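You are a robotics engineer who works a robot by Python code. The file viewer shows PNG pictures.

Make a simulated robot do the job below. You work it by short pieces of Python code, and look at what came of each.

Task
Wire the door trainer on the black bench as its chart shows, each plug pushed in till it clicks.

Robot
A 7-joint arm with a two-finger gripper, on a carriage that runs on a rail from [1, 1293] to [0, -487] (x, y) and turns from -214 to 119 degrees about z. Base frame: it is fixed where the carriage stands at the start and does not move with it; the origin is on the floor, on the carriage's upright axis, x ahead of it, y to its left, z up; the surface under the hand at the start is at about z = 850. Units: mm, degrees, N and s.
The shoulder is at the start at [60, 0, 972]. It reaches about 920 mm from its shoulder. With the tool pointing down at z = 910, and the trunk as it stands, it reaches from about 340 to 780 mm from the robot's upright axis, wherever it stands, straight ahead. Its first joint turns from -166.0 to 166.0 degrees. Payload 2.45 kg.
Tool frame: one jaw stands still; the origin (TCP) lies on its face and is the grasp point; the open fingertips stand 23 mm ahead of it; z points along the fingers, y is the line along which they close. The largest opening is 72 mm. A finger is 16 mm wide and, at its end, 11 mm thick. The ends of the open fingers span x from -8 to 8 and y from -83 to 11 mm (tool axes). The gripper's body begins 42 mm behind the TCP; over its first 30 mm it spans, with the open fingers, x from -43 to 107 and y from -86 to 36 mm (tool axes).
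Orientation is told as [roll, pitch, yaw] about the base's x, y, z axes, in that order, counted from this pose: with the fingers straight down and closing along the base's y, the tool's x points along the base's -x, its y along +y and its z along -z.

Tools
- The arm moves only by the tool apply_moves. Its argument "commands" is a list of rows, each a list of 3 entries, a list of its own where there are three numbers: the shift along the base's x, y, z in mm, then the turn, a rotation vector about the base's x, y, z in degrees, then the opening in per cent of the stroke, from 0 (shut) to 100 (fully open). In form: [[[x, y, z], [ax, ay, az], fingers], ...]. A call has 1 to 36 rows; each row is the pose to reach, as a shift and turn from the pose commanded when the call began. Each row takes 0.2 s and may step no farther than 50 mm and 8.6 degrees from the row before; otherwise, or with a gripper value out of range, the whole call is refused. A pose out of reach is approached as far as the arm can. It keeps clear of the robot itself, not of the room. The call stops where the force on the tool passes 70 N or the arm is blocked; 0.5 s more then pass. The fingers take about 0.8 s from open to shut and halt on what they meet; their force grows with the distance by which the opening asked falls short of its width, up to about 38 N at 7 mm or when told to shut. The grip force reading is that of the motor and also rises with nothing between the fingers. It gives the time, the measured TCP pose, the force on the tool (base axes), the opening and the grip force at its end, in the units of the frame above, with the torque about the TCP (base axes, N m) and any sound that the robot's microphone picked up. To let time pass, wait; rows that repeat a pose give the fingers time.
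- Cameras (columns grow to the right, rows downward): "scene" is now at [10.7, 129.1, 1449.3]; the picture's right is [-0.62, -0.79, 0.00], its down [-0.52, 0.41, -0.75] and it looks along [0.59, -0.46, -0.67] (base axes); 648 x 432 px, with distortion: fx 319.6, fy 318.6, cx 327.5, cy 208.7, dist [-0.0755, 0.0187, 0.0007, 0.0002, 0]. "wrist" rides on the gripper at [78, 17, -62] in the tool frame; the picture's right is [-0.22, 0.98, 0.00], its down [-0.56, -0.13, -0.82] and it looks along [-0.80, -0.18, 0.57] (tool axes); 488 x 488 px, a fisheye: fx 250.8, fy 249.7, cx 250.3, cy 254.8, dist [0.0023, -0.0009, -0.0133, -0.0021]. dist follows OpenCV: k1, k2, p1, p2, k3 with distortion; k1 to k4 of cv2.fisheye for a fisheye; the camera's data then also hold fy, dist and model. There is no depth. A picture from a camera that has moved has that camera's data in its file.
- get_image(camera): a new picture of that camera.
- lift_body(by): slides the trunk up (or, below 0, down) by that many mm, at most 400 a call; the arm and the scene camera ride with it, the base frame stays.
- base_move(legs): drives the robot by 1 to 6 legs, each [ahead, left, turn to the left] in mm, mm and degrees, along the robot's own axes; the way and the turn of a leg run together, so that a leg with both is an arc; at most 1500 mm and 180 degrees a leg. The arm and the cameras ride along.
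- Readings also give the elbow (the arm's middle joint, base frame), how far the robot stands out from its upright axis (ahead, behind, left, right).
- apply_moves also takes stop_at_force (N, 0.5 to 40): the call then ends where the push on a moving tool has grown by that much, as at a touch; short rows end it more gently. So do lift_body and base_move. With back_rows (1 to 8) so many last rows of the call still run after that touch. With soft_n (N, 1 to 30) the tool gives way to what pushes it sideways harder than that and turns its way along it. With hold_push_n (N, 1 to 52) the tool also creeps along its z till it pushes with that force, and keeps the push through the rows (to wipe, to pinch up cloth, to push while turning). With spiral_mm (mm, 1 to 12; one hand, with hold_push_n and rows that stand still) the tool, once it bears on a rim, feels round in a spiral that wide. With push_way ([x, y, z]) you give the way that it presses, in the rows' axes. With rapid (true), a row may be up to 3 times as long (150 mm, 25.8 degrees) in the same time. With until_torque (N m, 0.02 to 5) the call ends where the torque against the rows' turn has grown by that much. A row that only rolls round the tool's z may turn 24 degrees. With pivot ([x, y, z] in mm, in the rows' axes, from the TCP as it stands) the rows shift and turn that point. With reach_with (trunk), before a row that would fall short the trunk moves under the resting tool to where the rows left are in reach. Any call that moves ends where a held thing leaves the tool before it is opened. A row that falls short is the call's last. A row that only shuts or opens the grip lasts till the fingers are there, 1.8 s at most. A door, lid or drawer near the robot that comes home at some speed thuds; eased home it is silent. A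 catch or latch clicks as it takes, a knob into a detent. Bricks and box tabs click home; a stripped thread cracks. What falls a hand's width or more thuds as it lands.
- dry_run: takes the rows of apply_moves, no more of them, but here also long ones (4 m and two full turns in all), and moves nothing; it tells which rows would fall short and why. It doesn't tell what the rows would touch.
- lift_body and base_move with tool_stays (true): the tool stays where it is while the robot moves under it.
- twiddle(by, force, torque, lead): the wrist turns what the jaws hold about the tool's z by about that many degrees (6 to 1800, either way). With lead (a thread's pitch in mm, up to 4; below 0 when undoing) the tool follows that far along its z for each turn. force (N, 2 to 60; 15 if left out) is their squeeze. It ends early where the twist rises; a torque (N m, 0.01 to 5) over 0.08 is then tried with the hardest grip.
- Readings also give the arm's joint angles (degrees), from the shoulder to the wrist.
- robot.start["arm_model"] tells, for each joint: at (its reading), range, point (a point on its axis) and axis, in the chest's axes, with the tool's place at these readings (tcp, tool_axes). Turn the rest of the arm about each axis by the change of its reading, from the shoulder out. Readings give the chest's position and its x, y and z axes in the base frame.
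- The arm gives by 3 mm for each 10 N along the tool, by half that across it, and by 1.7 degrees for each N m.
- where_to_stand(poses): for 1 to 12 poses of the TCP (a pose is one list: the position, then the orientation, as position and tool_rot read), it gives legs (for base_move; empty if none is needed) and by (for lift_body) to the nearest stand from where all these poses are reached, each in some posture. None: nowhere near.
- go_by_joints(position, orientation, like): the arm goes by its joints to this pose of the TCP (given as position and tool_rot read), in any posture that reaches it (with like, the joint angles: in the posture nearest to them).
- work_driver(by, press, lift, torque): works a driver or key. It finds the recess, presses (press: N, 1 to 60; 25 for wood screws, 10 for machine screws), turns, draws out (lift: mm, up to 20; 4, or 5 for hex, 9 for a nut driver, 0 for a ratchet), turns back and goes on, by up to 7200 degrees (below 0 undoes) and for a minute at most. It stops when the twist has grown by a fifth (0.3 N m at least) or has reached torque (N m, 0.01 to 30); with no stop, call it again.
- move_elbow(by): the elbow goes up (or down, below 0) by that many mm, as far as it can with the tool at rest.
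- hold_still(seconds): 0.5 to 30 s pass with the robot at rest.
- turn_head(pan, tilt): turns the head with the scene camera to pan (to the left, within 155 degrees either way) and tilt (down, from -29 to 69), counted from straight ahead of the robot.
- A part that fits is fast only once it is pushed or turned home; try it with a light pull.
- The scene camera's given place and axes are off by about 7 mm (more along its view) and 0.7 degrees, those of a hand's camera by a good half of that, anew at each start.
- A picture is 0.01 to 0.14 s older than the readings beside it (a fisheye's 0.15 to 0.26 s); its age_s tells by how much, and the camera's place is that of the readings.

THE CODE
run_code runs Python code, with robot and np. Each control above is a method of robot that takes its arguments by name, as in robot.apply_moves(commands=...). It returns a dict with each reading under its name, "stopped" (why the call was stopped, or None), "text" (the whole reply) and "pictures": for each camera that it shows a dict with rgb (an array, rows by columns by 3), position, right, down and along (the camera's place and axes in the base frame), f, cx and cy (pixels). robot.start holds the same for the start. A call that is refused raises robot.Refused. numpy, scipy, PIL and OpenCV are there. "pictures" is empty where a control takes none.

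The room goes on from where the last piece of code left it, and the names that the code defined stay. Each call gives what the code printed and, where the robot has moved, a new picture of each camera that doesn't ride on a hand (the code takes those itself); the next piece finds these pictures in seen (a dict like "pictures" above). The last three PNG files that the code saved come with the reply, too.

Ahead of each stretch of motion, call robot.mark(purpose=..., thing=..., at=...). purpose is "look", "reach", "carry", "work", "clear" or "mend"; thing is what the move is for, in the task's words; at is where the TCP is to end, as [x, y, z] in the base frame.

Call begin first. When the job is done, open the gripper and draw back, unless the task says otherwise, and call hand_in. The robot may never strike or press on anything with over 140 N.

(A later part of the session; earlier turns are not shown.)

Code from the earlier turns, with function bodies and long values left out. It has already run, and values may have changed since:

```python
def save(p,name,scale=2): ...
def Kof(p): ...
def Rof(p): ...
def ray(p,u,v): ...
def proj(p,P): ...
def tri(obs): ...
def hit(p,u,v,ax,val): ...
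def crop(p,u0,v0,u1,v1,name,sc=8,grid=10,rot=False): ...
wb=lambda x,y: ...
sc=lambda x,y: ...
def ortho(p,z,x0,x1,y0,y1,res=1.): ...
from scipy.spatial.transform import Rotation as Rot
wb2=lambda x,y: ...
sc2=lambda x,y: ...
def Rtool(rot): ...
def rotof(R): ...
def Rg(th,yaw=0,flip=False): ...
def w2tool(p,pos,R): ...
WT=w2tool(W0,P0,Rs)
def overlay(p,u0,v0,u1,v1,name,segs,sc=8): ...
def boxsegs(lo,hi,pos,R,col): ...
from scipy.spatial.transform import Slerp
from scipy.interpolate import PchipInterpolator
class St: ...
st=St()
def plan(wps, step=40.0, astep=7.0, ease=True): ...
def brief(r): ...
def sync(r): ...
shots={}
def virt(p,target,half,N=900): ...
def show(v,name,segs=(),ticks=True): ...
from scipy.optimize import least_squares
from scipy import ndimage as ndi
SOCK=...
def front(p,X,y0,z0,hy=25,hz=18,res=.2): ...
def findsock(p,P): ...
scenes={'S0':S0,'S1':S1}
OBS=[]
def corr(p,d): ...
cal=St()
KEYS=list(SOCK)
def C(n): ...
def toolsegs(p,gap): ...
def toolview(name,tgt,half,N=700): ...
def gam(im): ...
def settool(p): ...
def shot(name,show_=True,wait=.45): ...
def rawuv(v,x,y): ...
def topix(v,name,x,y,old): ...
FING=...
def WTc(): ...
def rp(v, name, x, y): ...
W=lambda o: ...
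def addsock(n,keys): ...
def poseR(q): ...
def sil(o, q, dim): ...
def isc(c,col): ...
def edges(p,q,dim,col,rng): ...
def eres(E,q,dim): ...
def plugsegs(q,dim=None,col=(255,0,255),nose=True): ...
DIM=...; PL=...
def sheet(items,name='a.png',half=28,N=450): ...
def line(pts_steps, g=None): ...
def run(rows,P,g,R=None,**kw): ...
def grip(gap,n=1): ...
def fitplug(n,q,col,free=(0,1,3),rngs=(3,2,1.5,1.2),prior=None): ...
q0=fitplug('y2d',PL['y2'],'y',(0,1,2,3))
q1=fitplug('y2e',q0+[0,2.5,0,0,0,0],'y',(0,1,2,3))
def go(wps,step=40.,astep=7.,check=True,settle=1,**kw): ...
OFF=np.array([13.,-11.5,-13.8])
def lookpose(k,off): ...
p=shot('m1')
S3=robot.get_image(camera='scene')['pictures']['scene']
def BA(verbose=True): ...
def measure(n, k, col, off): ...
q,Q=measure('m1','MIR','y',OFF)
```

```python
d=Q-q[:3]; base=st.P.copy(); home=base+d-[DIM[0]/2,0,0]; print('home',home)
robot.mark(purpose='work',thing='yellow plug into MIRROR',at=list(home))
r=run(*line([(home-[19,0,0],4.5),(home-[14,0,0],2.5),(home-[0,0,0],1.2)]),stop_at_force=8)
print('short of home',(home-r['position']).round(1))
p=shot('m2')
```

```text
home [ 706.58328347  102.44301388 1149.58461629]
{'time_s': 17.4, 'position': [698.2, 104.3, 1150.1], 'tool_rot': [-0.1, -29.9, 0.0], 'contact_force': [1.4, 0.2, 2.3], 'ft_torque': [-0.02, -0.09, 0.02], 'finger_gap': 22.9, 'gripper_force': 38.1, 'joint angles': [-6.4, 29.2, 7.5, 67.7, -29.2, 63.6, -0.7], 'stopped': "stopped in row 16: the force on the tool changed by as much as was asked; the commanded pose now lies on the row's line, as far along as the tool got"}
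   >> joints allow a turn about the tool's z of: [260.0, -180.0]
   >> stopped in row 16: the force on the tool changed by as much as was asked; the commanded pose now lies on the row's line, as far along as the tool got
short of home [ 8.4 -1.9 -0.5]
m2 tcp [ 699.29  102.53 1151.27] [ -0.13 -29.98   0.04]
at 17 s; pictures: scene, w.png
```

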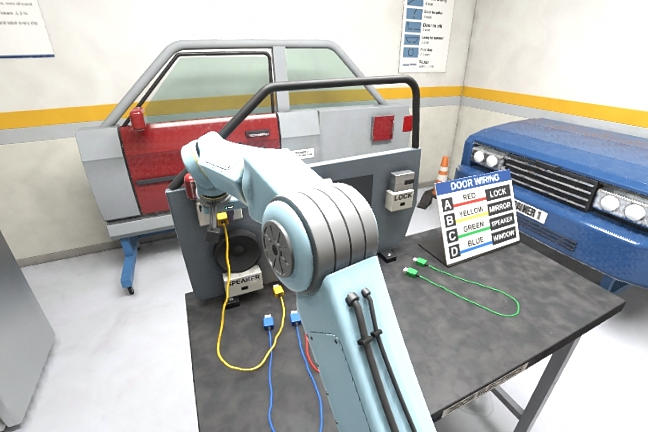

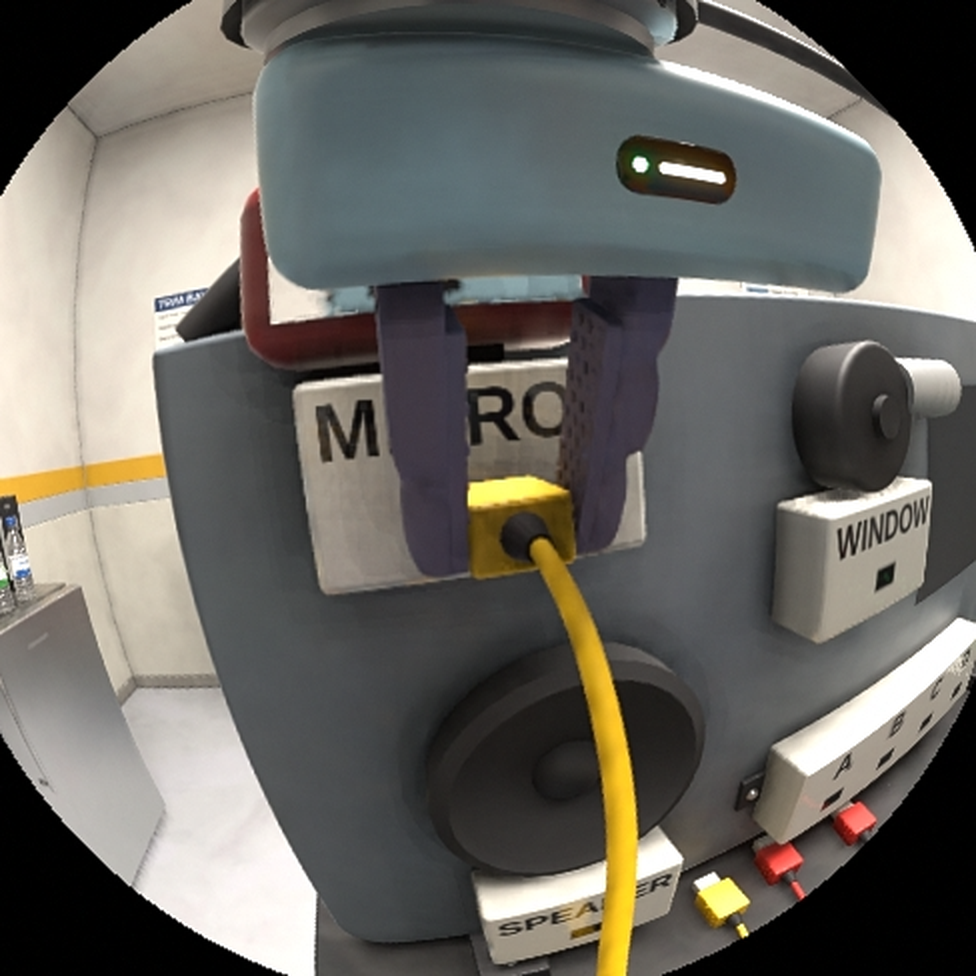

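```python
r=run(*line([(st.P+[14,0,0],1.)]),stop_at_force=28)
print('short of home',(home-r['position']).round(1))
p=shot('m3')
```

```text
{'time_s': 20.6, 'position': [703.6, 104.5, 1152.6], 'tool_rot': [0.3, -29.0, -0.4], 'contact_force': [-26.3, 0.2, -0.5], 'ft_torque': [-0.01, 0.4, -0.28], 'finger_gap': 22.9, 'gripper_force': 37.6, 'joint angles': [-6.5, 31.0, 7.4, 64.4, -29.4, 66.5, -2.0], 'stopped': None}
   >> joints allow a turn about the tool's z of: [250.0, -180.0]
   >> heard: snap
short of home [ 3.  -2.1 -3. ]
m3 tcp [ 704.07  103.04 1151.72] [  0.2  -29.19  -0.45]
at 21 s; pictures: scene, w.png
```

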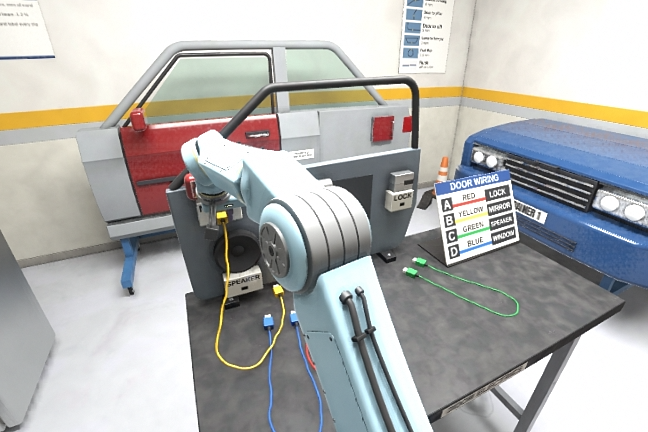

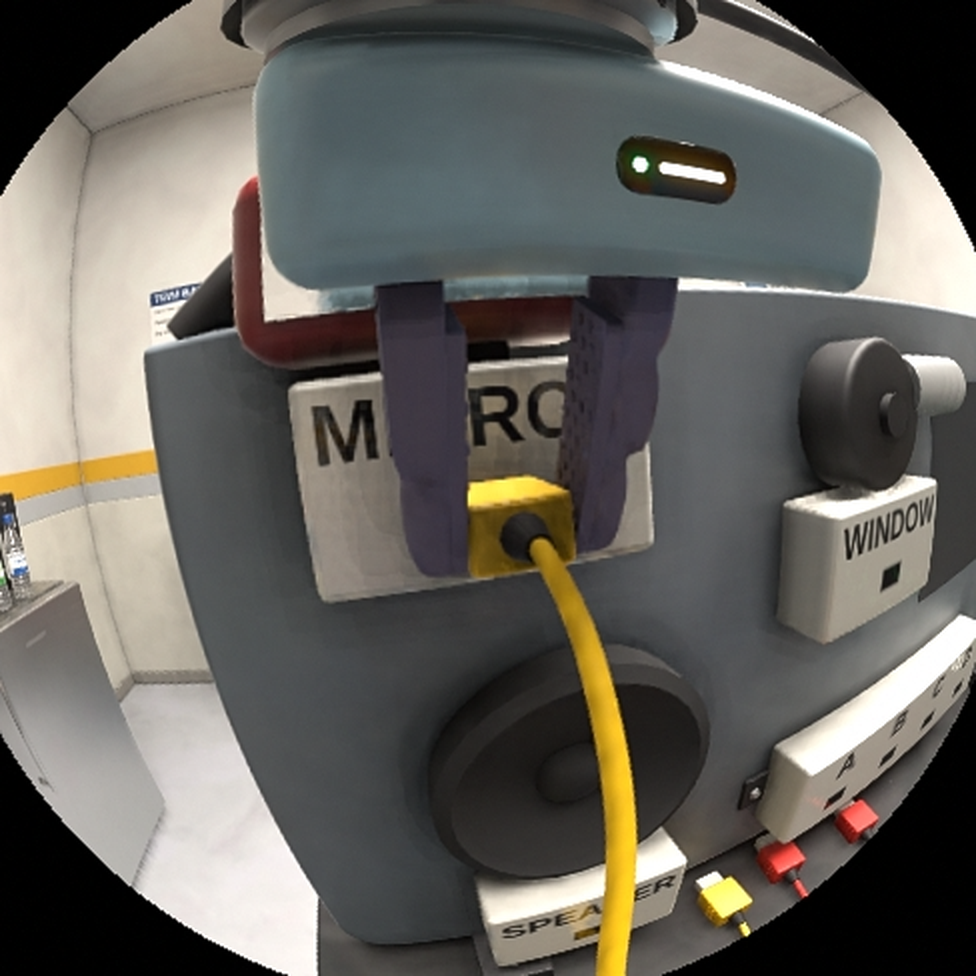

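```python
rows,P,g=line([(st.P+[-10.8,0,0],3.6)]); rows+=[rows[-1]]*2
r=run(rows,P,g); print(st.P)
p=shot('m4',False)
```

```text
{'time_s': 21.7, 'position': [703.1, 104.1, 1151.1], 'tool_rot': [0.2, -30.7, 0.3], 'contact_force': [5.3, 3.7, 4.1], 'ft_torque': [0.0, -0.17, 0.06], 'finger_gap': 22.9, 'gripper_force': 37.8, 'joint angles': [-6.1, 29.6, 7.6, 67.3, -28.7, 62.7, -1.0], 'stopped': None}
   >> mean force: [5.53, 2.94, 4.08]
   >> joints allow a turn about the tool's z of: [260.0, -180.0]
[ 701.4  104.3 1150.1]
m4 tcp [ 702.63  102.51 1150.33] [  0.12 -30.74   0.39]
at 22 s; pictures: scene
```

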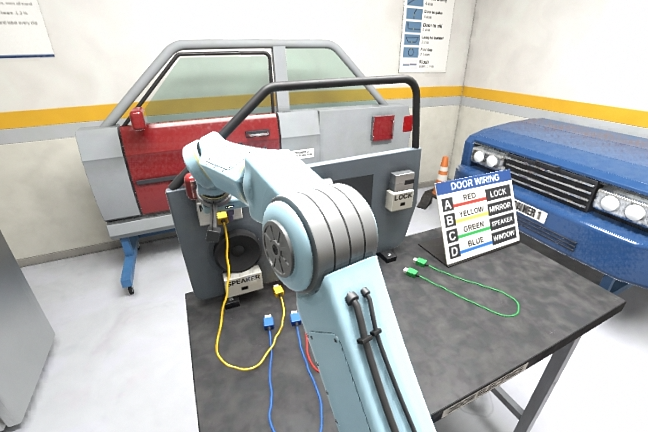

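```python
robot.mark(purpose='clear',thing='yellow plug',at=[645,100,1195])
b=st.P.copy()
rows=[[[1.5,1,0],[0,0,0],50.],[[1.5,3,0],[0,0,0],55.],[[-6,4,10],[0,0,0],55.],[[-22,4,28],[0,0,0],55.],[[-45,0,42],[0,0,0],55.],[[-62,-10,45],[0,0,0],55.]]
r=run(rows,b+rows[-1][0],55.)
p=shot('m5')
poses=[[*P,*rotof(R)] for P,R in [((718,-133,875),Rg(37,-9)),((706,-428,1075),Rg(37)),((706,72,920),Rg(30)),((706,-88,1085),Rg(30)),((665,-495,875),Rg(30,30)),((720,-15,875),Rg(30)),((600,-25,875),Rg(30,-8)),((706,-265,935),Rg(30))]]
print(robot.where_to_stand(poses=[[float(x) for x in q] for q in poses])['text'])
```

```text
{'time_s': 23.4, 'position': [640.2, 93.1, 1192.8], 'tool_rot': [0.3, -30.0, -0.2], 'contact_force': [0.1, 0.2, -0.3], 'ft_torque': [0.02, -0.01, 0.01], 'finger_gap': 39.6, 'gripper_force': 0.0, 'joint angles': [-5.4, 19.4, 7.6, 75.8, -27.8, 65.3, -2.2], 'stopped': None}
   >> joints allow a turn about the tool's z of: [270.0, -180.0]
m5 tcp [ 638.65   91.65 1193.42] [  0.39 -29.97  -0.33]
legs: [[-0.1, -151.0, 0.0]]
by: 100.0
at 23 s; pictures: scene, w.png
```

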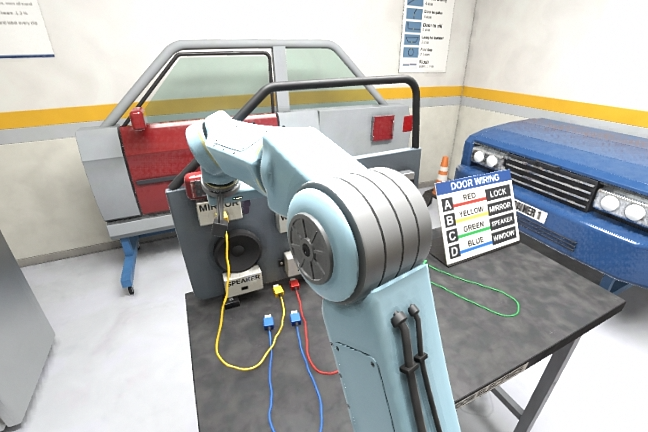

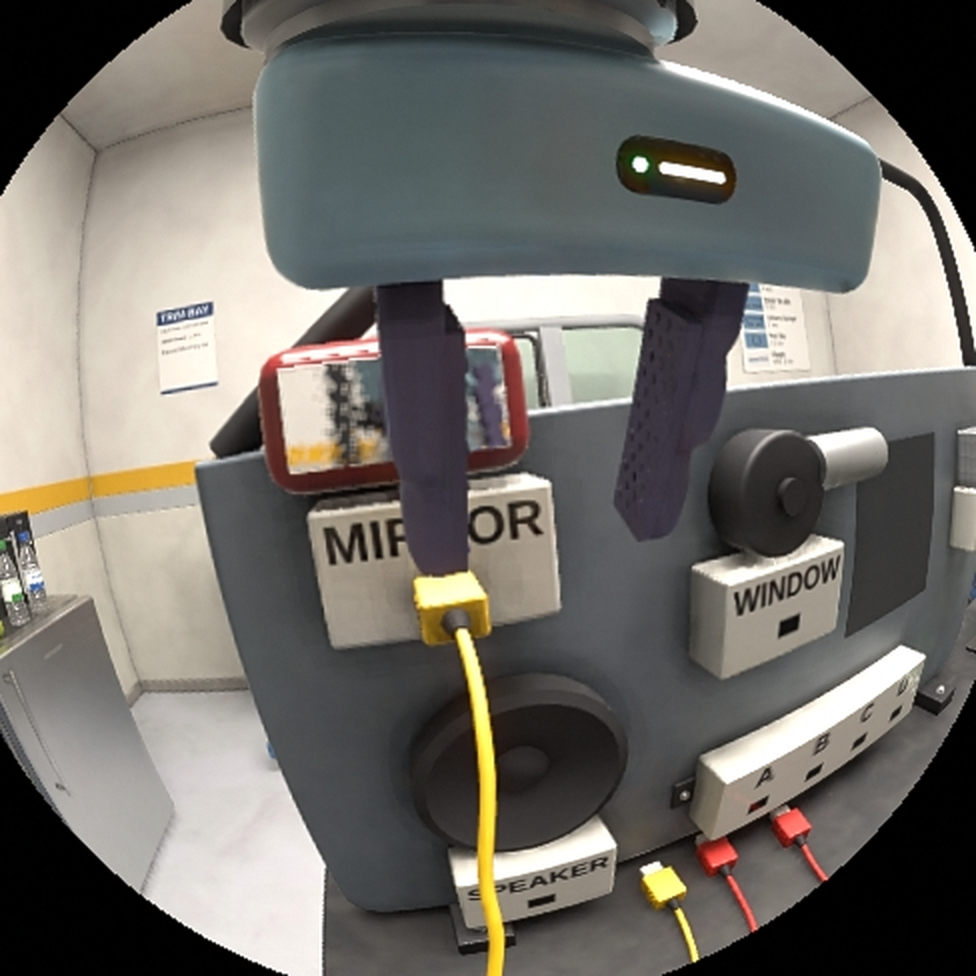

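```python
robot.mark(purpose='reach',thing='red plug',at=[718,-133,874])
r=robot.base_move(legs=[[0,-210,0]]); print(r['text']); sync(r); st.last=r
def graspTCP(q,th,ahead=5.,side=2.8,z=874.):
    Rz=Rot.from_euler('z',q[3],degrees=True).as_matrix()
    P=q[:3]+Rz@[-ahead-(z-q[2])*np.tan(np.radians(th)),DIM[1]/2+side,0]; P[2]=z; return P
G=graspTCP(PL['r1'],37); print(G)
Rz=Rot.from_euler('z',-9,degrees=True).as_matrix()
go([((645,-121,1010),Rg(34,-5),None),(G+Rz@[-26,0,22],Rg(37,-9),38)],step=40,settle=2)
p=shot('r1a')
S4=robot.get_image(camera='scene')['pictures']['scene']
```

```text
time_s: 24.9
position: [639.4, -118.3, 1194.5]
tool_rot: [0.5, -30.0, -0.2]
contact_force: [0.4, 0.0, 0.1]
ft_torque: [0.03, 0.0, -0.02]
finger_gap: 39.6
gripper_force: 0.0
joint angles: [-5.4, 19.5, 7.6, 75.7, -27.8, 65.3, -2.3]
elbow: [227.8, -189.4, 1344.2]
trunk travel left (down, up): [-455.0, 135.0]
robot x, y, heading: [4.3, -210.2, -0.1]
stands out: [658.0, 228.0, 1715.0, 486.0]
chest position: [-0.3, -211.6, 970.7]
chest axes: [[1.0, 0.0001, 0.0], [-0.0001, 1.0, 0.0007], [0.0, -0.0007, 1.0]]
head pan, tilt: [-25.0, 26.0]
[ 718.3982758  -132.16280119  874.        ]
{'time_s': 27.0, 'position': [693.0, -127.2, 896.9], 'tool_rot': [-0.3, -37.1, -8.7], 'contact_force': [0.0, 0.2, 0.5], 'ft_torque': [0.0, 0.05, 0.02], 'finger_gap': 38.7, 'gripper_force': 0.0, 'joint angles': [-20.6, 40.8, -14.4, 98.4, -28.8, 8.9, 44.2], 'stopped': None}
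   >> mean force: [0.8, -0.36, -0.32]
   >> joints allow a turn about the tool's z of: [230.0, -250.0]
r1a tcp [ 692.76 -128.67  897.45] [ -0.35 -37.04  -8.59]
at 27 s; pictures: scene, w.png
```

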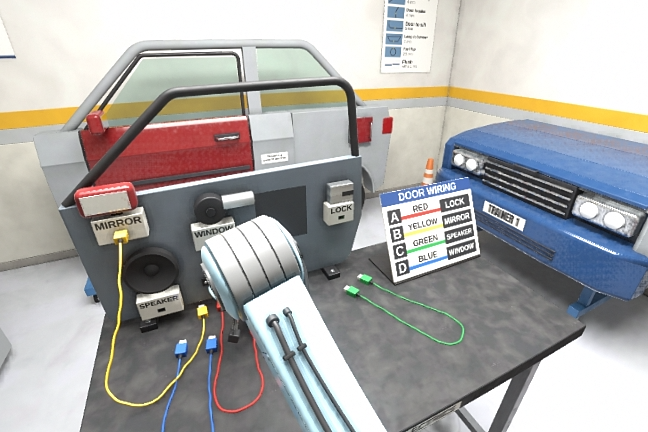

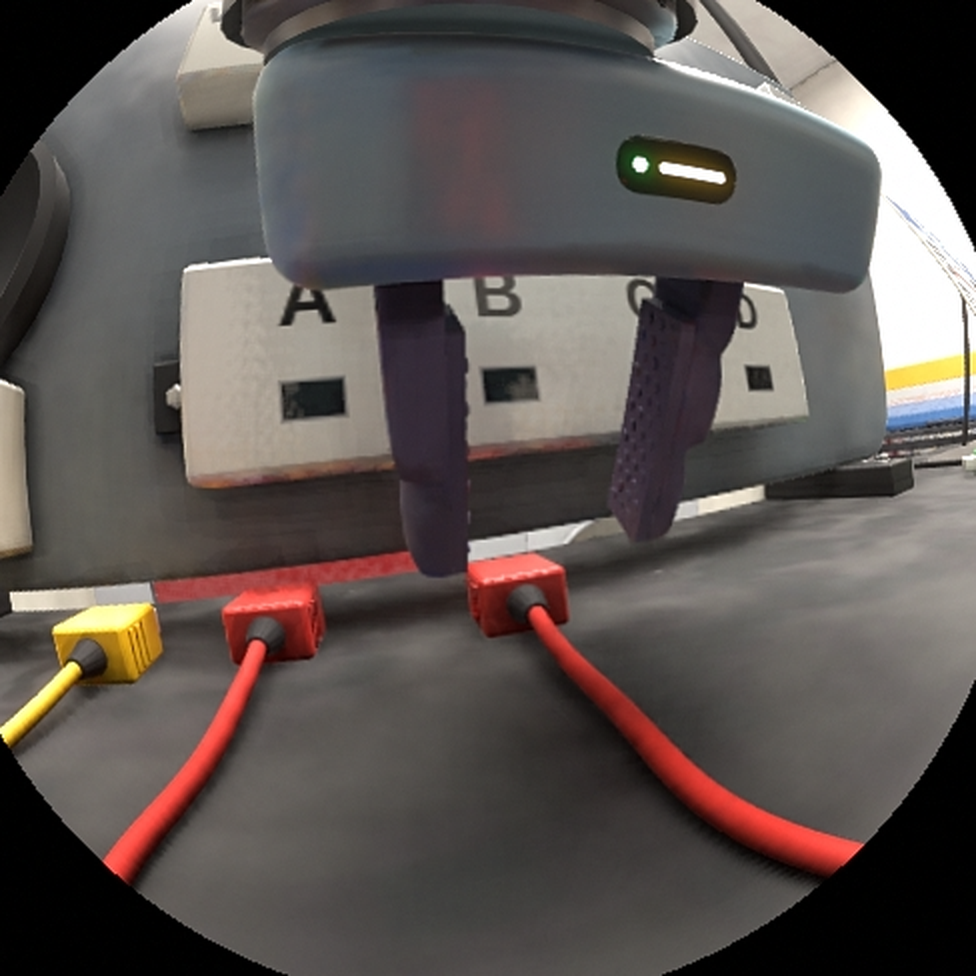

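```python
addsock('r1a','A B D'); BA(); print(cal.e['r1a'].round(2))
q=fitplug('r1a',PL['r1'],'r',(0,1,2),prior=[2,2,1]); qq=fitplug(['r1a','y2b'],PL['r1'],'r',(0,1,2,3))
q2=fitplug(['r1a','y2b'],PL['r2'],'r',(0,1,2,3)); q3=fitplug('r1a',[737,-28,860.7,10,0,0],'y',(0,1,3),rngs=(5,4,3,2,1.5,1.2))
sheet([('r1a',q),('r1a',q2),('r1a',q3)])
print(graspTCP(q,37))
S4c=corr(S4,cal.s); pc=shots['r1a']
overlay(S4c,190,280,280,370,'b.png',boxsegs((-43,-86,-72),(107,36,-42),pc['tcp'],pc['R'],(255,0,0)),8)
```

```text
r1a A [0.   0.06 2.61] 17.7 10.5
r1a B [ 0.   -0.12  2.61] 17.5 10.4
r1a D [ 0.   -1.72  2.3 ] 17.7 10.4
wrist [-2.93 -2.95  1.2   0.02  0.29 -0.23] rms px 0.08 slope 4.1 fg [ 7.2  0.5 20.3] cam [ 79.7  14.8 -59.7]
{'A': [734.1, -101.7, 922.1], 'B': [733.9, -159.8, 922.1], 'C': [733.6, -217.8, 922.1], 'D': [733.4, -275.9, 922.1], 'SPK': [734.8, 60.7, 907.0], 'WIN': [734.1, -99.0, 1071.7], 'MIR': [734.9, 91.0, 1136.6], 'LOCK': [732.7, -438.4, 1061.9]}
[-0.13 -1.34  0.44  0.06  0.07 -0.06]
fit r1a [ 728.08 -150.42  863.1    -8.98    0.      0.  ] 61 0.86
fit ['r1a', 'y2b'] [ 732.7  -152.32  859.84   -8.18    0.      0.  ] 105 0.91
fit ['r1a', 'y2b'] [744.03 -82.08 860.2   -5.85   0.     0.  ] 90 0.45
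fit r1a [740.31 -28.82 860.7  -10.29   0.     0.  ] 56 1.4
[ 717.27304949 -134.16208183  874.        ]
at 27 s; pictures: a.png, b.png
```

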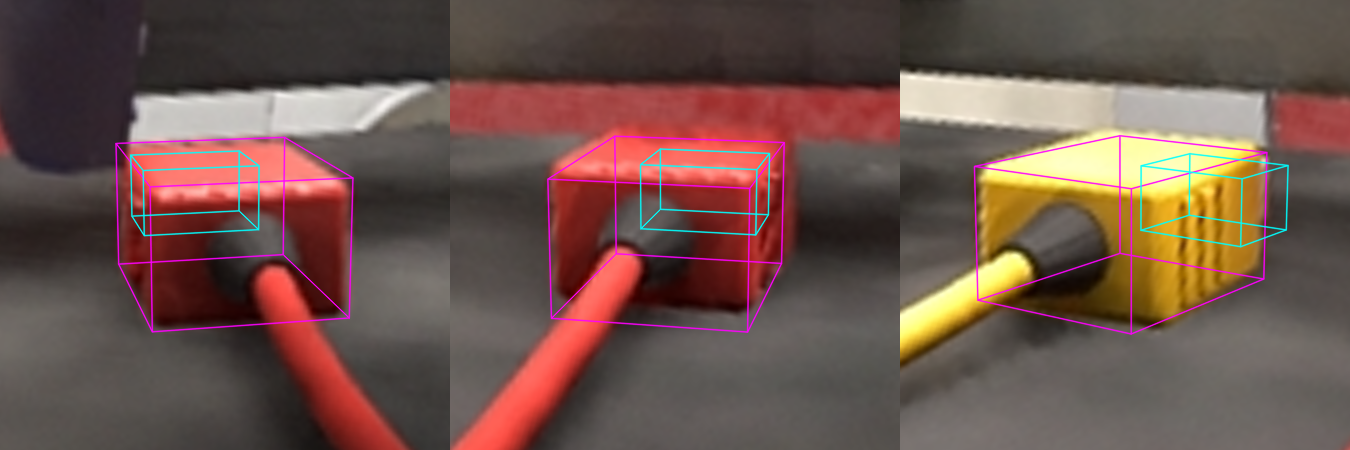

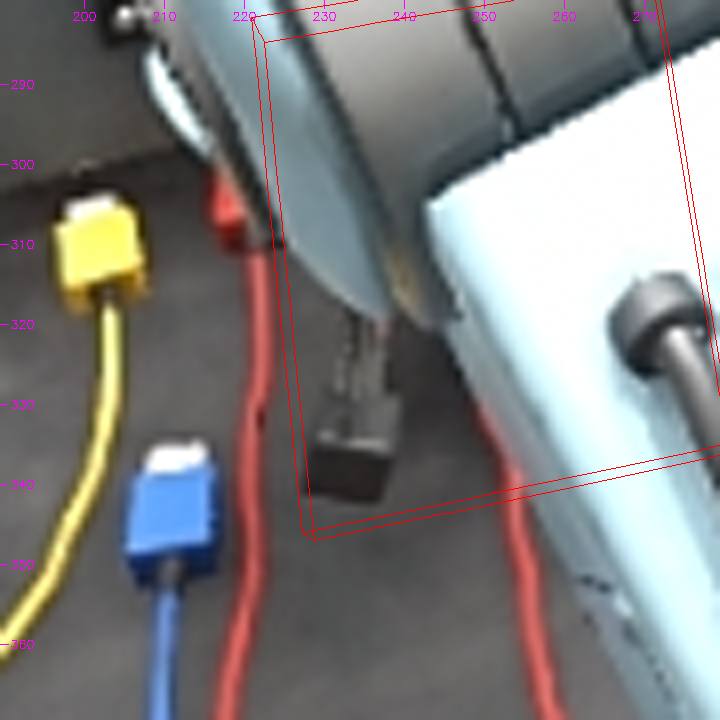

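```python
T=st.P+[24.2,-5.3,-21.0]
rows,P,g=line([(T+[-4,.6,4],5),(T,1.5)]); rows+=[rows[-1]]
r=run(rows,P,g,stop_at_force=4)
p=shot('r1b')
q=fitplug('r1b',[730,-150.6,863,-9,0,0],'r',(0,1,2),prior=[2,2,2]); print(p['R'].T@(q[:3]-p['tcp']),q[:3]-p['tcp']); sheet([('r1b',q)],N=700)
```

```text
{'time_s': 29.3, 'position': [717.2, -132.9, 873.8], 'tool_rot': [-0.3, -37.1, -8.7], 'contact_force': [0.9, 0.3, 0.6], 'ft_torque': [0.02, -0.05, -0.02], 'finger_gap': 38.7, 'gripper_force': 0.1, 'joint angles': [-18.2, 45.2, -12.8, 93.5, -28.4, 9.1, 43.2], 'stopped': None}
   >> joints allow a turn about the tool's z of: [220.0, -250.0]
r1b tcp [ 716.44 -133.95  874.55] [ -0.35 -37.04  -8.64]
fit r1b [ 731.49 -151.83  860.07   -9.      0.      0.  ] 62 0.57
[ -5.29707559 -15.27819457  22.23065552] [ 15.05001015 -17.87582973 -14.47881867]
at 29 s; pictures: scene, w.png, a.png
```

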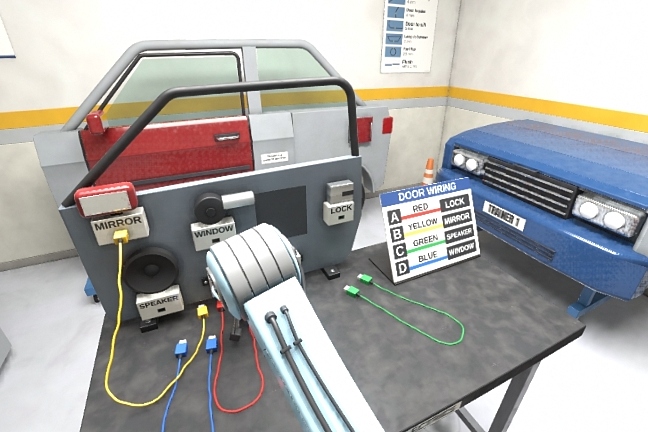

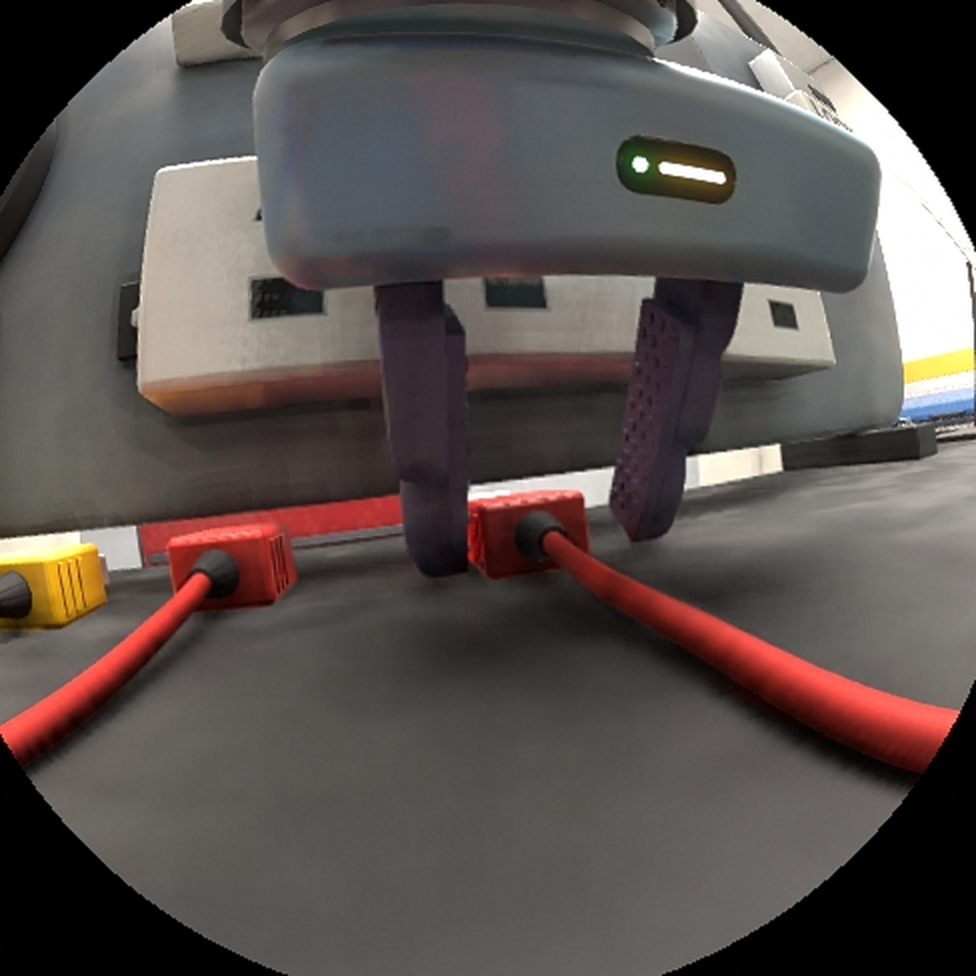

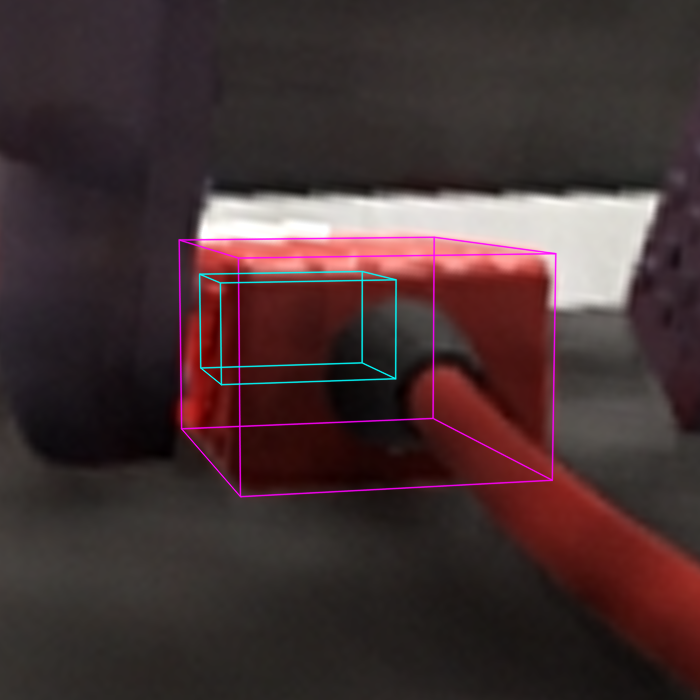

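```python
grip(0)
p=shot('r1c')
def inhand(n,col,guess):
    p=shots[n]; yaw=np.degrees(np.arctan2(-p['R'][0,1],p['R'][1,1])); Rz=Rot.from_euler('z',yaw,degrees=True).as_matrix()
    q=fitplug(n,np.r_[p['tcp']+Rz@guess,yaw,0,0],col,(0,1,2),prior=[2,.7,1.5]); off=Rz.T@(q[:3]-p['tcp']); print('in hand',off.round(2),'yaw',round(yaw,2)); sheet([(n,q)],N=700); return off
OFF=inhand('r1c','r',np.array([17,-11.4,-14.5]))
```

```text
{'time_s': 30.1, 'position': [717.2, -133.0, 873.9], 'tool_rot': [-0.3, -36.9, -8.9], 'contact_force': [-0.2, 0.5, -0.1], 'ft_torque': [-0.02, -0.02, 0.0], 'finger_gap': 22.5, 'gripper_force': 37.7, 'joint angles': [-18.4, 45.2, -13.1, 93.5, -28.3, 9.3, 43.4], 'stopped': None}
   >> mean force: [0.2, 0.06, 0.14]
   >> joints allow a turn about the tool's z of: [220.0, -250.0]
r1c tcp [ 716.98 -134.01  873.77] [ -0.27 -37.01  -8.96]
fit r1c [ 731.21 -149.1   860.31   -9.12    0.      0.  ] 50 0.77
in hand [ 16.45 -12.64 -13.45] yaw -9.12
at 30 s; pictures: scene, w.png, a.png
```

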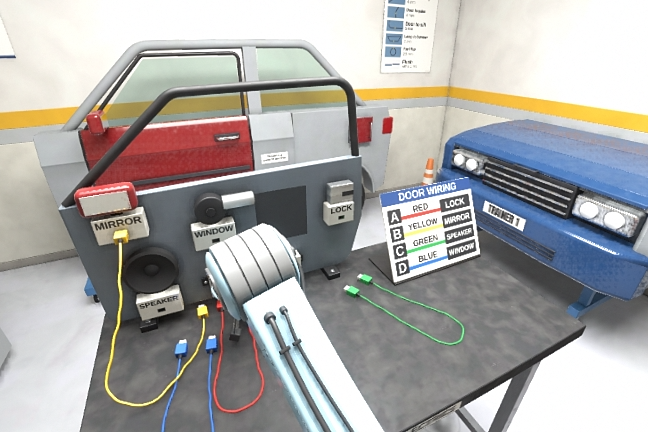

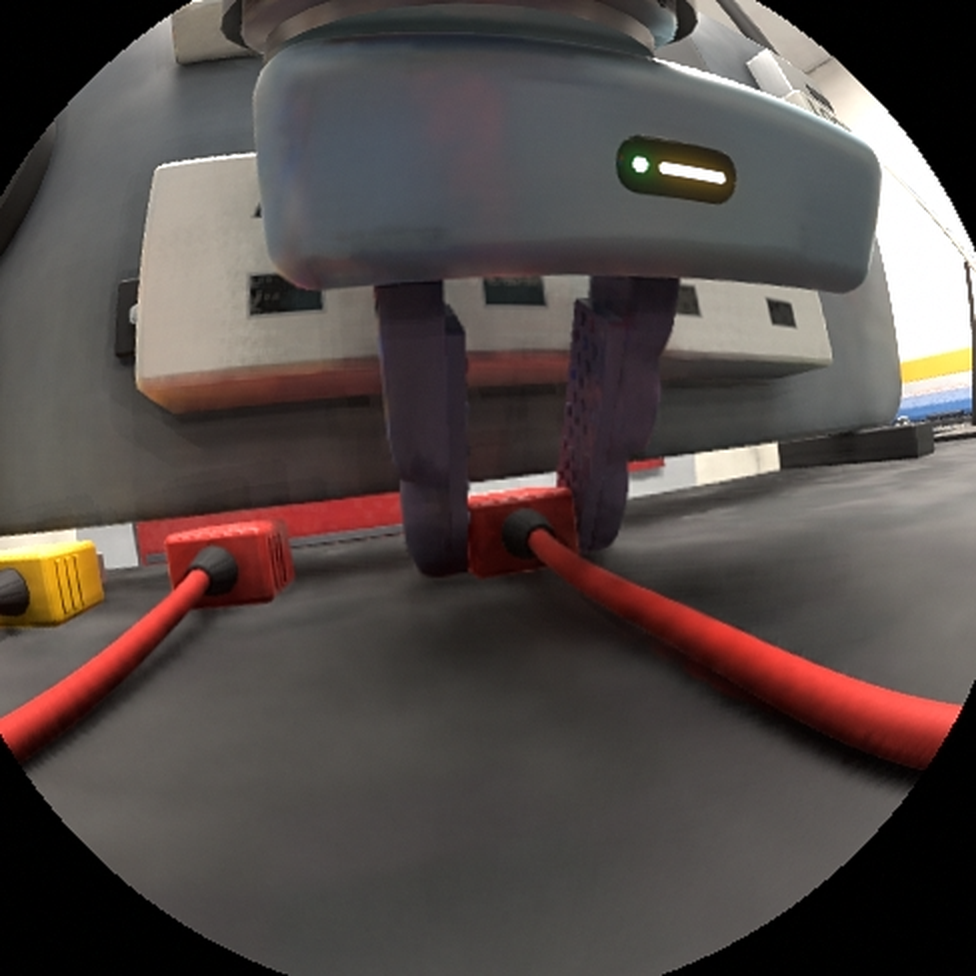

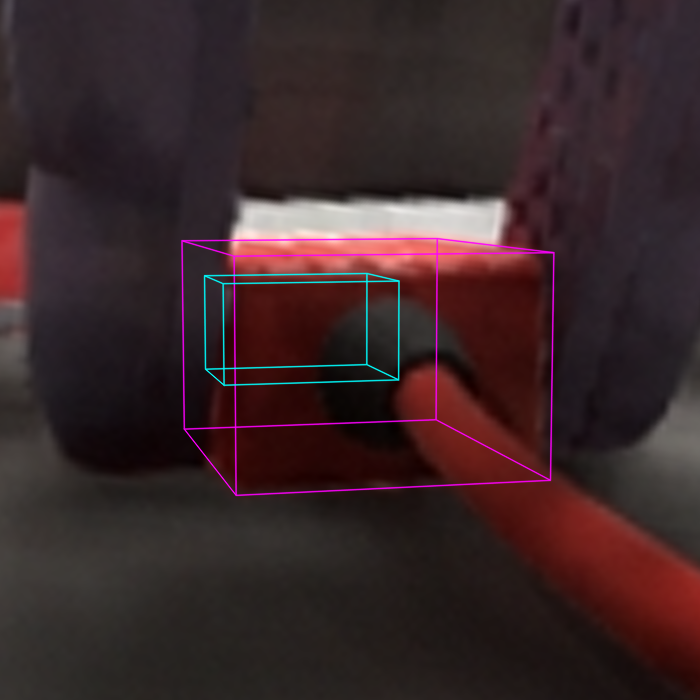

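```python
def plan(wps,step=40.,astep=7.,ease=.75):
    Ps=[st.P];Rs_=[st.R];gs=[st.g]
    for p,R,g in wps:
        Ps.append(np.array(p,float));Rs_.append(Rs_[-1] if R is None else R);gs.append(gs[-1] if g is None else g/72*100)
    d=[max(np.linalg.norm(Ps[i+1]-Ps[i])/step,np.degrees(Rot.from_matrix(Rs_[i+1]@Rs_[i].T).magnitude())/astep,1e-3) for i in range(len(wps))]
    t=np.r_[0,np.cumsum(d)]; f=PchipInterpolator(t,np.array(Ps)); sl=Slerp(t,Rot.from_matrix(Rs_))
    n=max(1,int(np.ceil(t[-1])))
    while True:
        u=np.arange(1,n+1)/n
        if n>2: u=(1-ease)*u+ease*(u*u*(3-2*u))
        ts=np.clip(u*t[-1],0,t[-1]); PP=f(ts); RR=sl(ts)
        dp=np.linalg.norm(np.diff(np.vstack([st.P,PP]),axis=0),axis=1)
        al=Rot.concatenate([Rot.from_matrix(st.R),RR]); da=np.degrees((al[1:]*al[:-1].inv()).magnitude())
        if dp.max()<min(49,step*1.25) and da.max()<8.4: break
        n+=1
    rows=[[list(map(float,PP[i]-st.P)),list(map(float,(RR[i]*Rot.from_matrix(st.R).inv()).as_rotvec(degrees=True))),float(np.interp(ts[i],t,gs))] for i in range(n)]
    return rows,Ps[-1],Rs_[-1],gs[-1]
OFF=np.array([17.2,-11.3,-13.5])
robot.mark(purpose='carry',thing='red plug',at=list(SOCK['LOCK']-OFF-[17,0,0]))
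go([((695,-130,882),None,None),((668,-135,905),Rg(37,-7),None),((645,-270,990),Rg(37,-2),None),(lookpose('LOCK',OFF),Rg(37),None)],step=35,settle=3)
p=shot('l1')
S5=robot.get_image(camera='scene')['pictures']['scene']
overlay(corr(S5,cal.s),280,150,400,260,'b.png',boxsegs((-43,-86,-72),(107,36,-42),p['tcp'],p['R'],(255,0,0)),8)
```

```text
{'time_s': 33.6, 'position': [674.3, -416.2, 1061.8], 'tool_rot': [-0.1, -37.1, 0.1], 'contact_force': [-0.1, -0.4, -0.6], 'ft_torque': [0.0, 0.04, 0.01], 'finger_gap': 22.5, 'gripper_force': 38.1, 'joint angles': [44.6, 33.3, 35.5, 85.0, -22.4, 36.5, -20.3], 'stopped': None}
   >> mean force: [0.04, -0.25, -0.02]
   >> joints allow a turn about the tool's z of: [260.0, -180.0]
l1 tcp [ 673.94 -415.92 1061.86] [ -0.12 -37.08   0.12]
at 34 s; pictures: scene, w.png, b.png
```

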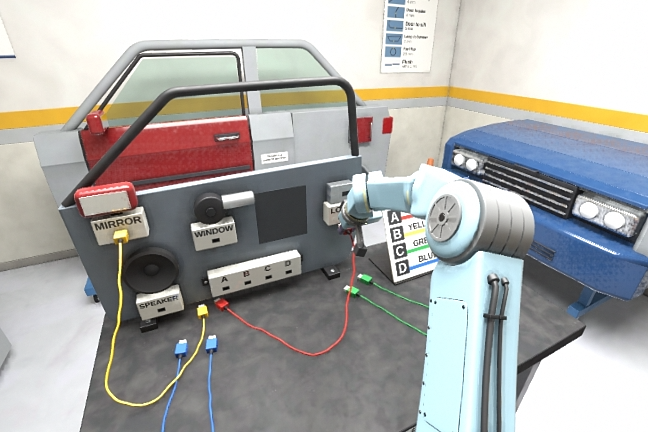

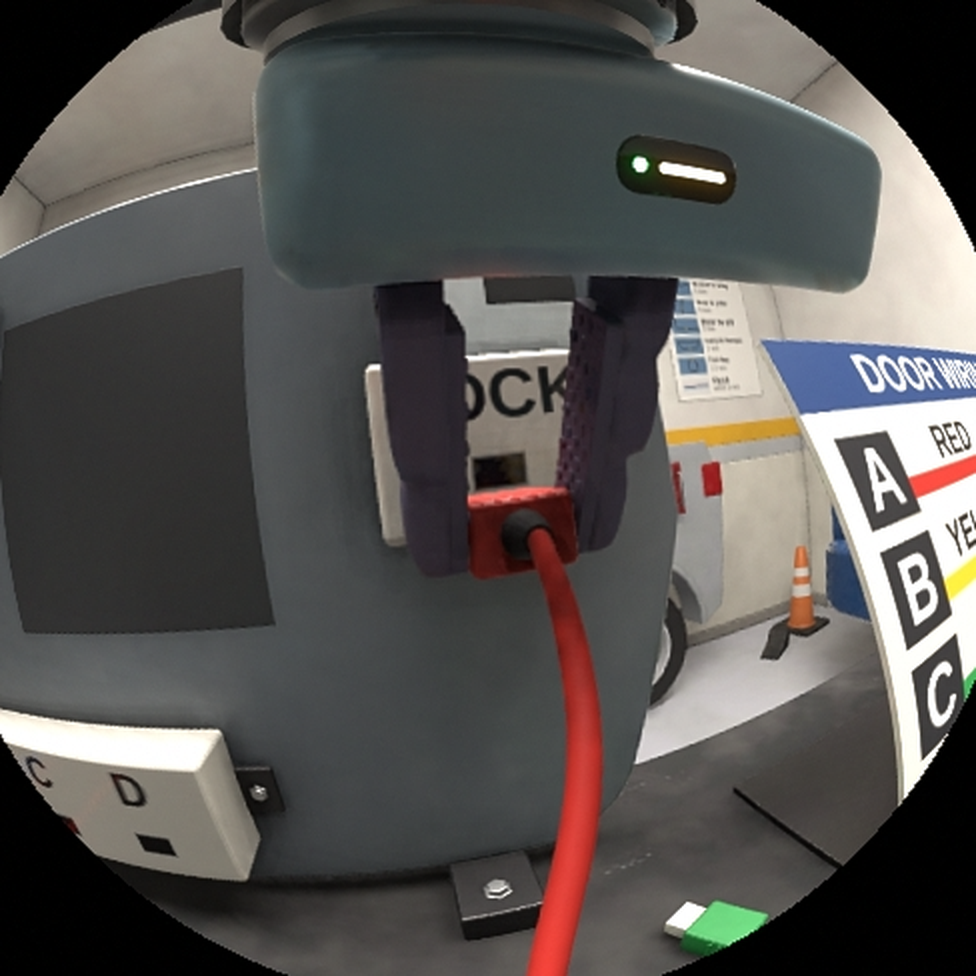

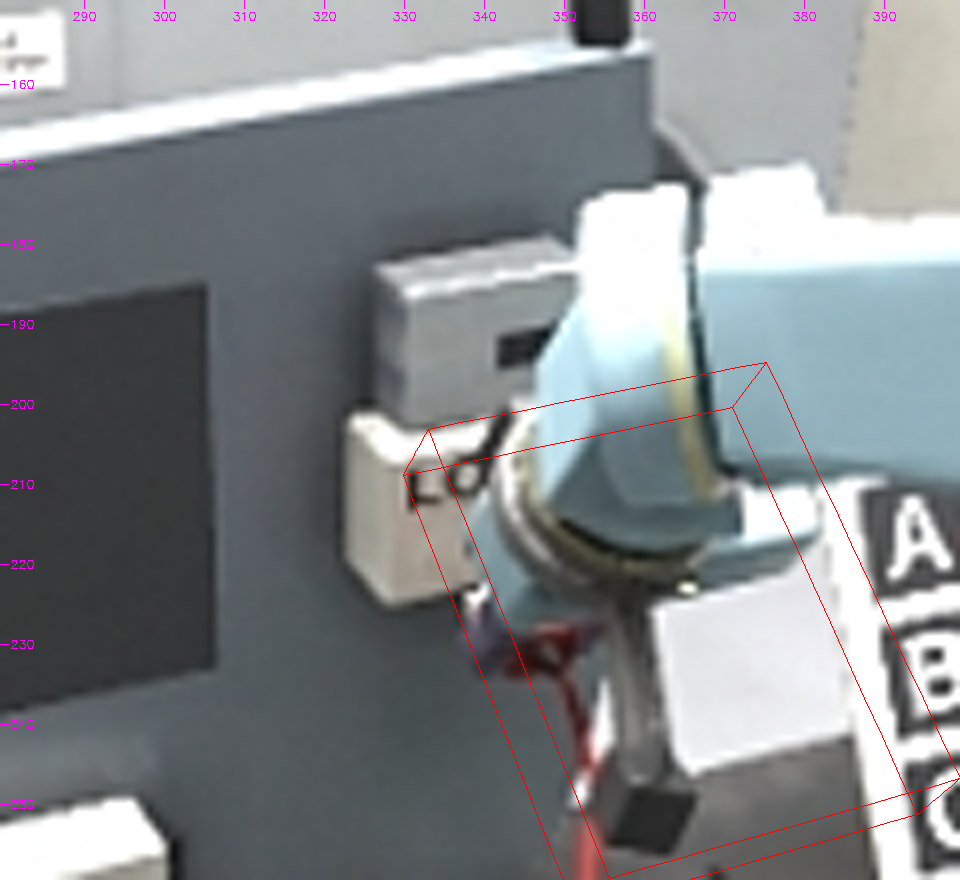

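```python
def slotedges(p,P):
    y0,z0=P[1],P[2]
    f=None
    for it in range(3):
        im,ys,zs=front(p,P[0],y0,z0,hy=16,hz=12,res=.1); g=im.astype(float).mean(2)
        def edge(prof,coords,c0,sign,rng):
            d=np.gradient(ndi.gaussian_filter1d(prof,3))*sign; m=np.abs(coords-c0)<rng
            j=np.argmax(np.where(m,d,-1e9)); w_=np.clip(d[max(j-5,0):j+6],0,None)**2
            return float((coords[max(j-5,0):j+6]*w_).sum()/w_.sum())
        rng=4 if it==0 else 1.5
        col=g[:,np.abs(ys-y0)<5].mean(1); top=edge(col,zs,z0+5.2,-1,rng); z0=top-5.2; bot=edge(col,zs,z0-5.2,1,1.5)
        row=g[(zs<top-1.5)&(zs>top-5)].mean(0); L=edge(row,ys,y0+8.75,-1,rng); R_=edge(row,ys,L-17.5,1,1.5); y0=(L+R_)/2
    return np.array([P[0],y0,z0]),L-R_,top-bot
print('check on MIRROR',slotedges(C('m1'),SOCK['MIR']),findsock(C('m1'),SOCK['MIR'])[0]['Q'])
def measure(n,k,col,off,X=None):
    p=shots[n]; q=fitplug(n,np.r_[p['tcp']+off,0,0,0],col,(0,2),prior=[1.,1.5])
    S=SOCK[k].copy()
    if X: S[0]=X
    Q,w_,h_=slotedges(C(n),S)
    print('plug-tcp',(q[:3]-p['tcp']).round(2),'slot',Q.round(2),'vs model',(Q-SOCK[k]).round(2),round(w_,2),round(h_,2),'slot-plug',(Q-q[:3]).round(2))
    segs=plugsegs(q)+boxsegs((0,-8.75,-5.2),(0,8.75,5.2),Q,np.eye(3),(0,255,0))
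    show(virt(C(n),q[:3]+[0,0,6],26,900),'a.png',segs)
    return q,Q
q,Q=measure('l1','LOCK','r',OFF)
OBS.append(('l1','LOCK',proj(C('l1'),Q))); addsock('l1','D'); 
OBS[:]=[o for o in OBS if o[0]!='r1a']; BA(); print(cal.e['l1'].round(2))
q,Q=measure('l1','LOCK','r',OFF)
```

```text
check on MIRROR (array([ 734.89261838,   90.44376572, 1136.68982101]), 17.516695911400618, 10.134070881529851) [ 734.89261838   90.63569388 1136.68963372]
fit l1 [ 688.26 -427.22 1048.81    0.      0.      0.  ] 45 0.52
plug-tcp [ 14.32 -11.3  -13.04] slot [ 732.72 -437.11 1062.39] vs model [0.   1.26 0.47] 17.72 10.41 slot-plug [44.46 -9.89 13.57]
l1 D [0.   0.98 1.25] 17.2 10.3
wrist [-3.03 -2.58  1.1   0.06  0.32 -0.24] rms px 0.06 slope 2.1 fg [ 7.2  0.5 19.9] cam [ 79.6  14.7 -60.1]
{'A': [734.1, -101.3, 922.3], 'B': [734.0, -159.3, 922.3], 'C': [733.8, -217.3, 922.3], 'D': [733.7, -275.3, 922.3], 'SPK': [734.4, 61.2, 907.4], 'WIN': [734.1, -98.5, 1071.9], 'MIR': [734.5, 91.4, 1136.8], 'LOCK': [733.4, -437.9, 1062.0]}
[-0.56 -0.52  0.1   0.03 -0.04 -0.06]
fit l1 [ 688.02 -427.22 1049.13    0.      0.      0.  ] 45 0.56
plug-tcp [ 14.08 -11.3  -12.73] slot [ 733.39 -437.31 1062.69] vs model [0.   0.59 0.68] 17.81 10.41 slot-plug [ 45.37 -10.09  13.56]
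at 34 s; pictures: a.png
```

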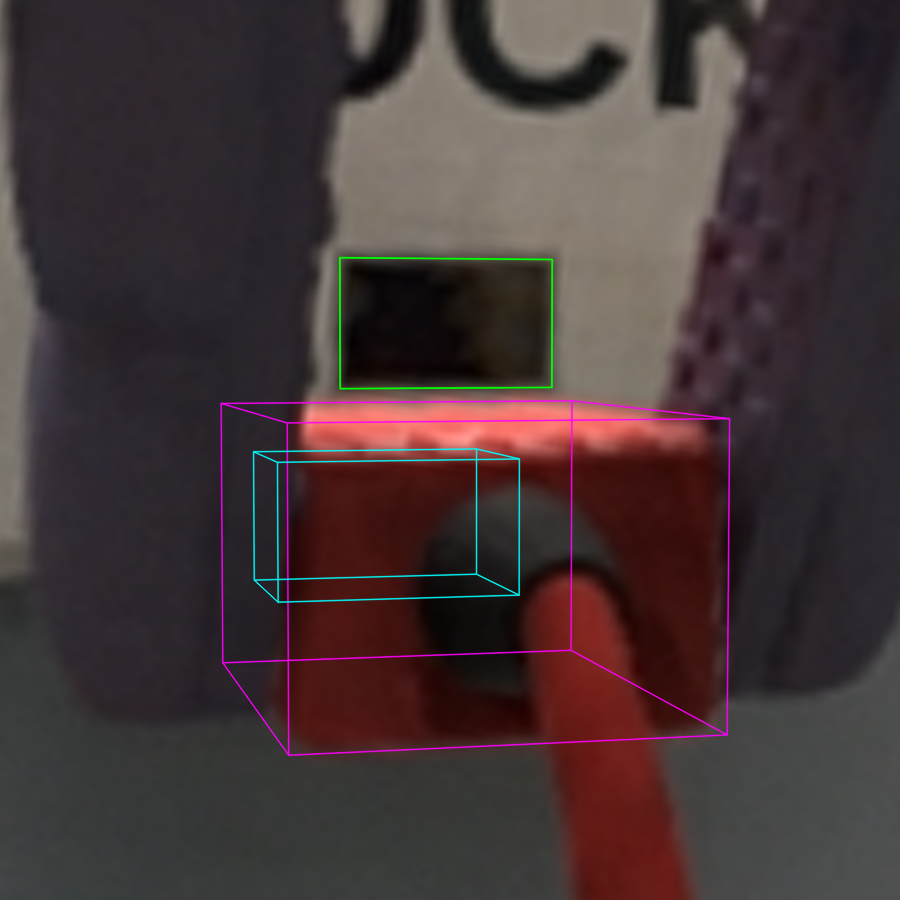

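```python
def insert(q,Q,thing,dz=.2,force=24):
    d=Q-q[:3]; seat=st.P+d-[DIM[0]/2+2.5,0,-dz]; print('seat about',seat.round(1))
    robot.mark(purpose='work',thing=thing,at=[float(x) for x in seat])
    rows,P,g=line([(seat-[17,0,0],4.8),(seat-[12,0,0],2.5),(seat+[9,0,0],1.5)])
    r=run(rows,P,g,stop_at_force=force); print('beyond expected seat',(r['position']-seat).round(1)); return seat,r
seat,r=insert(q,Q,'red plug into LOCK')
p=shot('l2')
```

```text
seat about [ 701.8 -427.2 1075.2]
{'time_s': 38.6, 'position': [702.7, -426.6, 1075.8], 'tool_rot': [0.1, -36.4, -0.2], 'contact_force': [-5.7, 0.3, 0.7], 'ft_torque': [0.0, 0.04, 0.01], 'finger_gap': 22.5, 'gripper_force': 38.1, 'joint angles': [41.1, 37.0, 33.7, 75.0, -24.8, 44.0, -22.6], 'stopped': "stopped in row 21: the force on the tool changed by as much as was asked; the commanded pose now lies on the row's line, as far along as the tool got"}
   >> joints allow a turn about the tool's z of: [260.0, -170.0]
   >> heard: snap
   >> stopped in row 21: the force on the tool changed by as much as was asked; the commanded pose now lies on the row's line, as far along as the tool got
beyond expected seat [0.9 0.6 0.6]
l2 tcp [ 701.56 -427.5  1075.34] [ -0.02 -36.51  -0.1 ]
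at 39 s; pictures: scene, w.png
```

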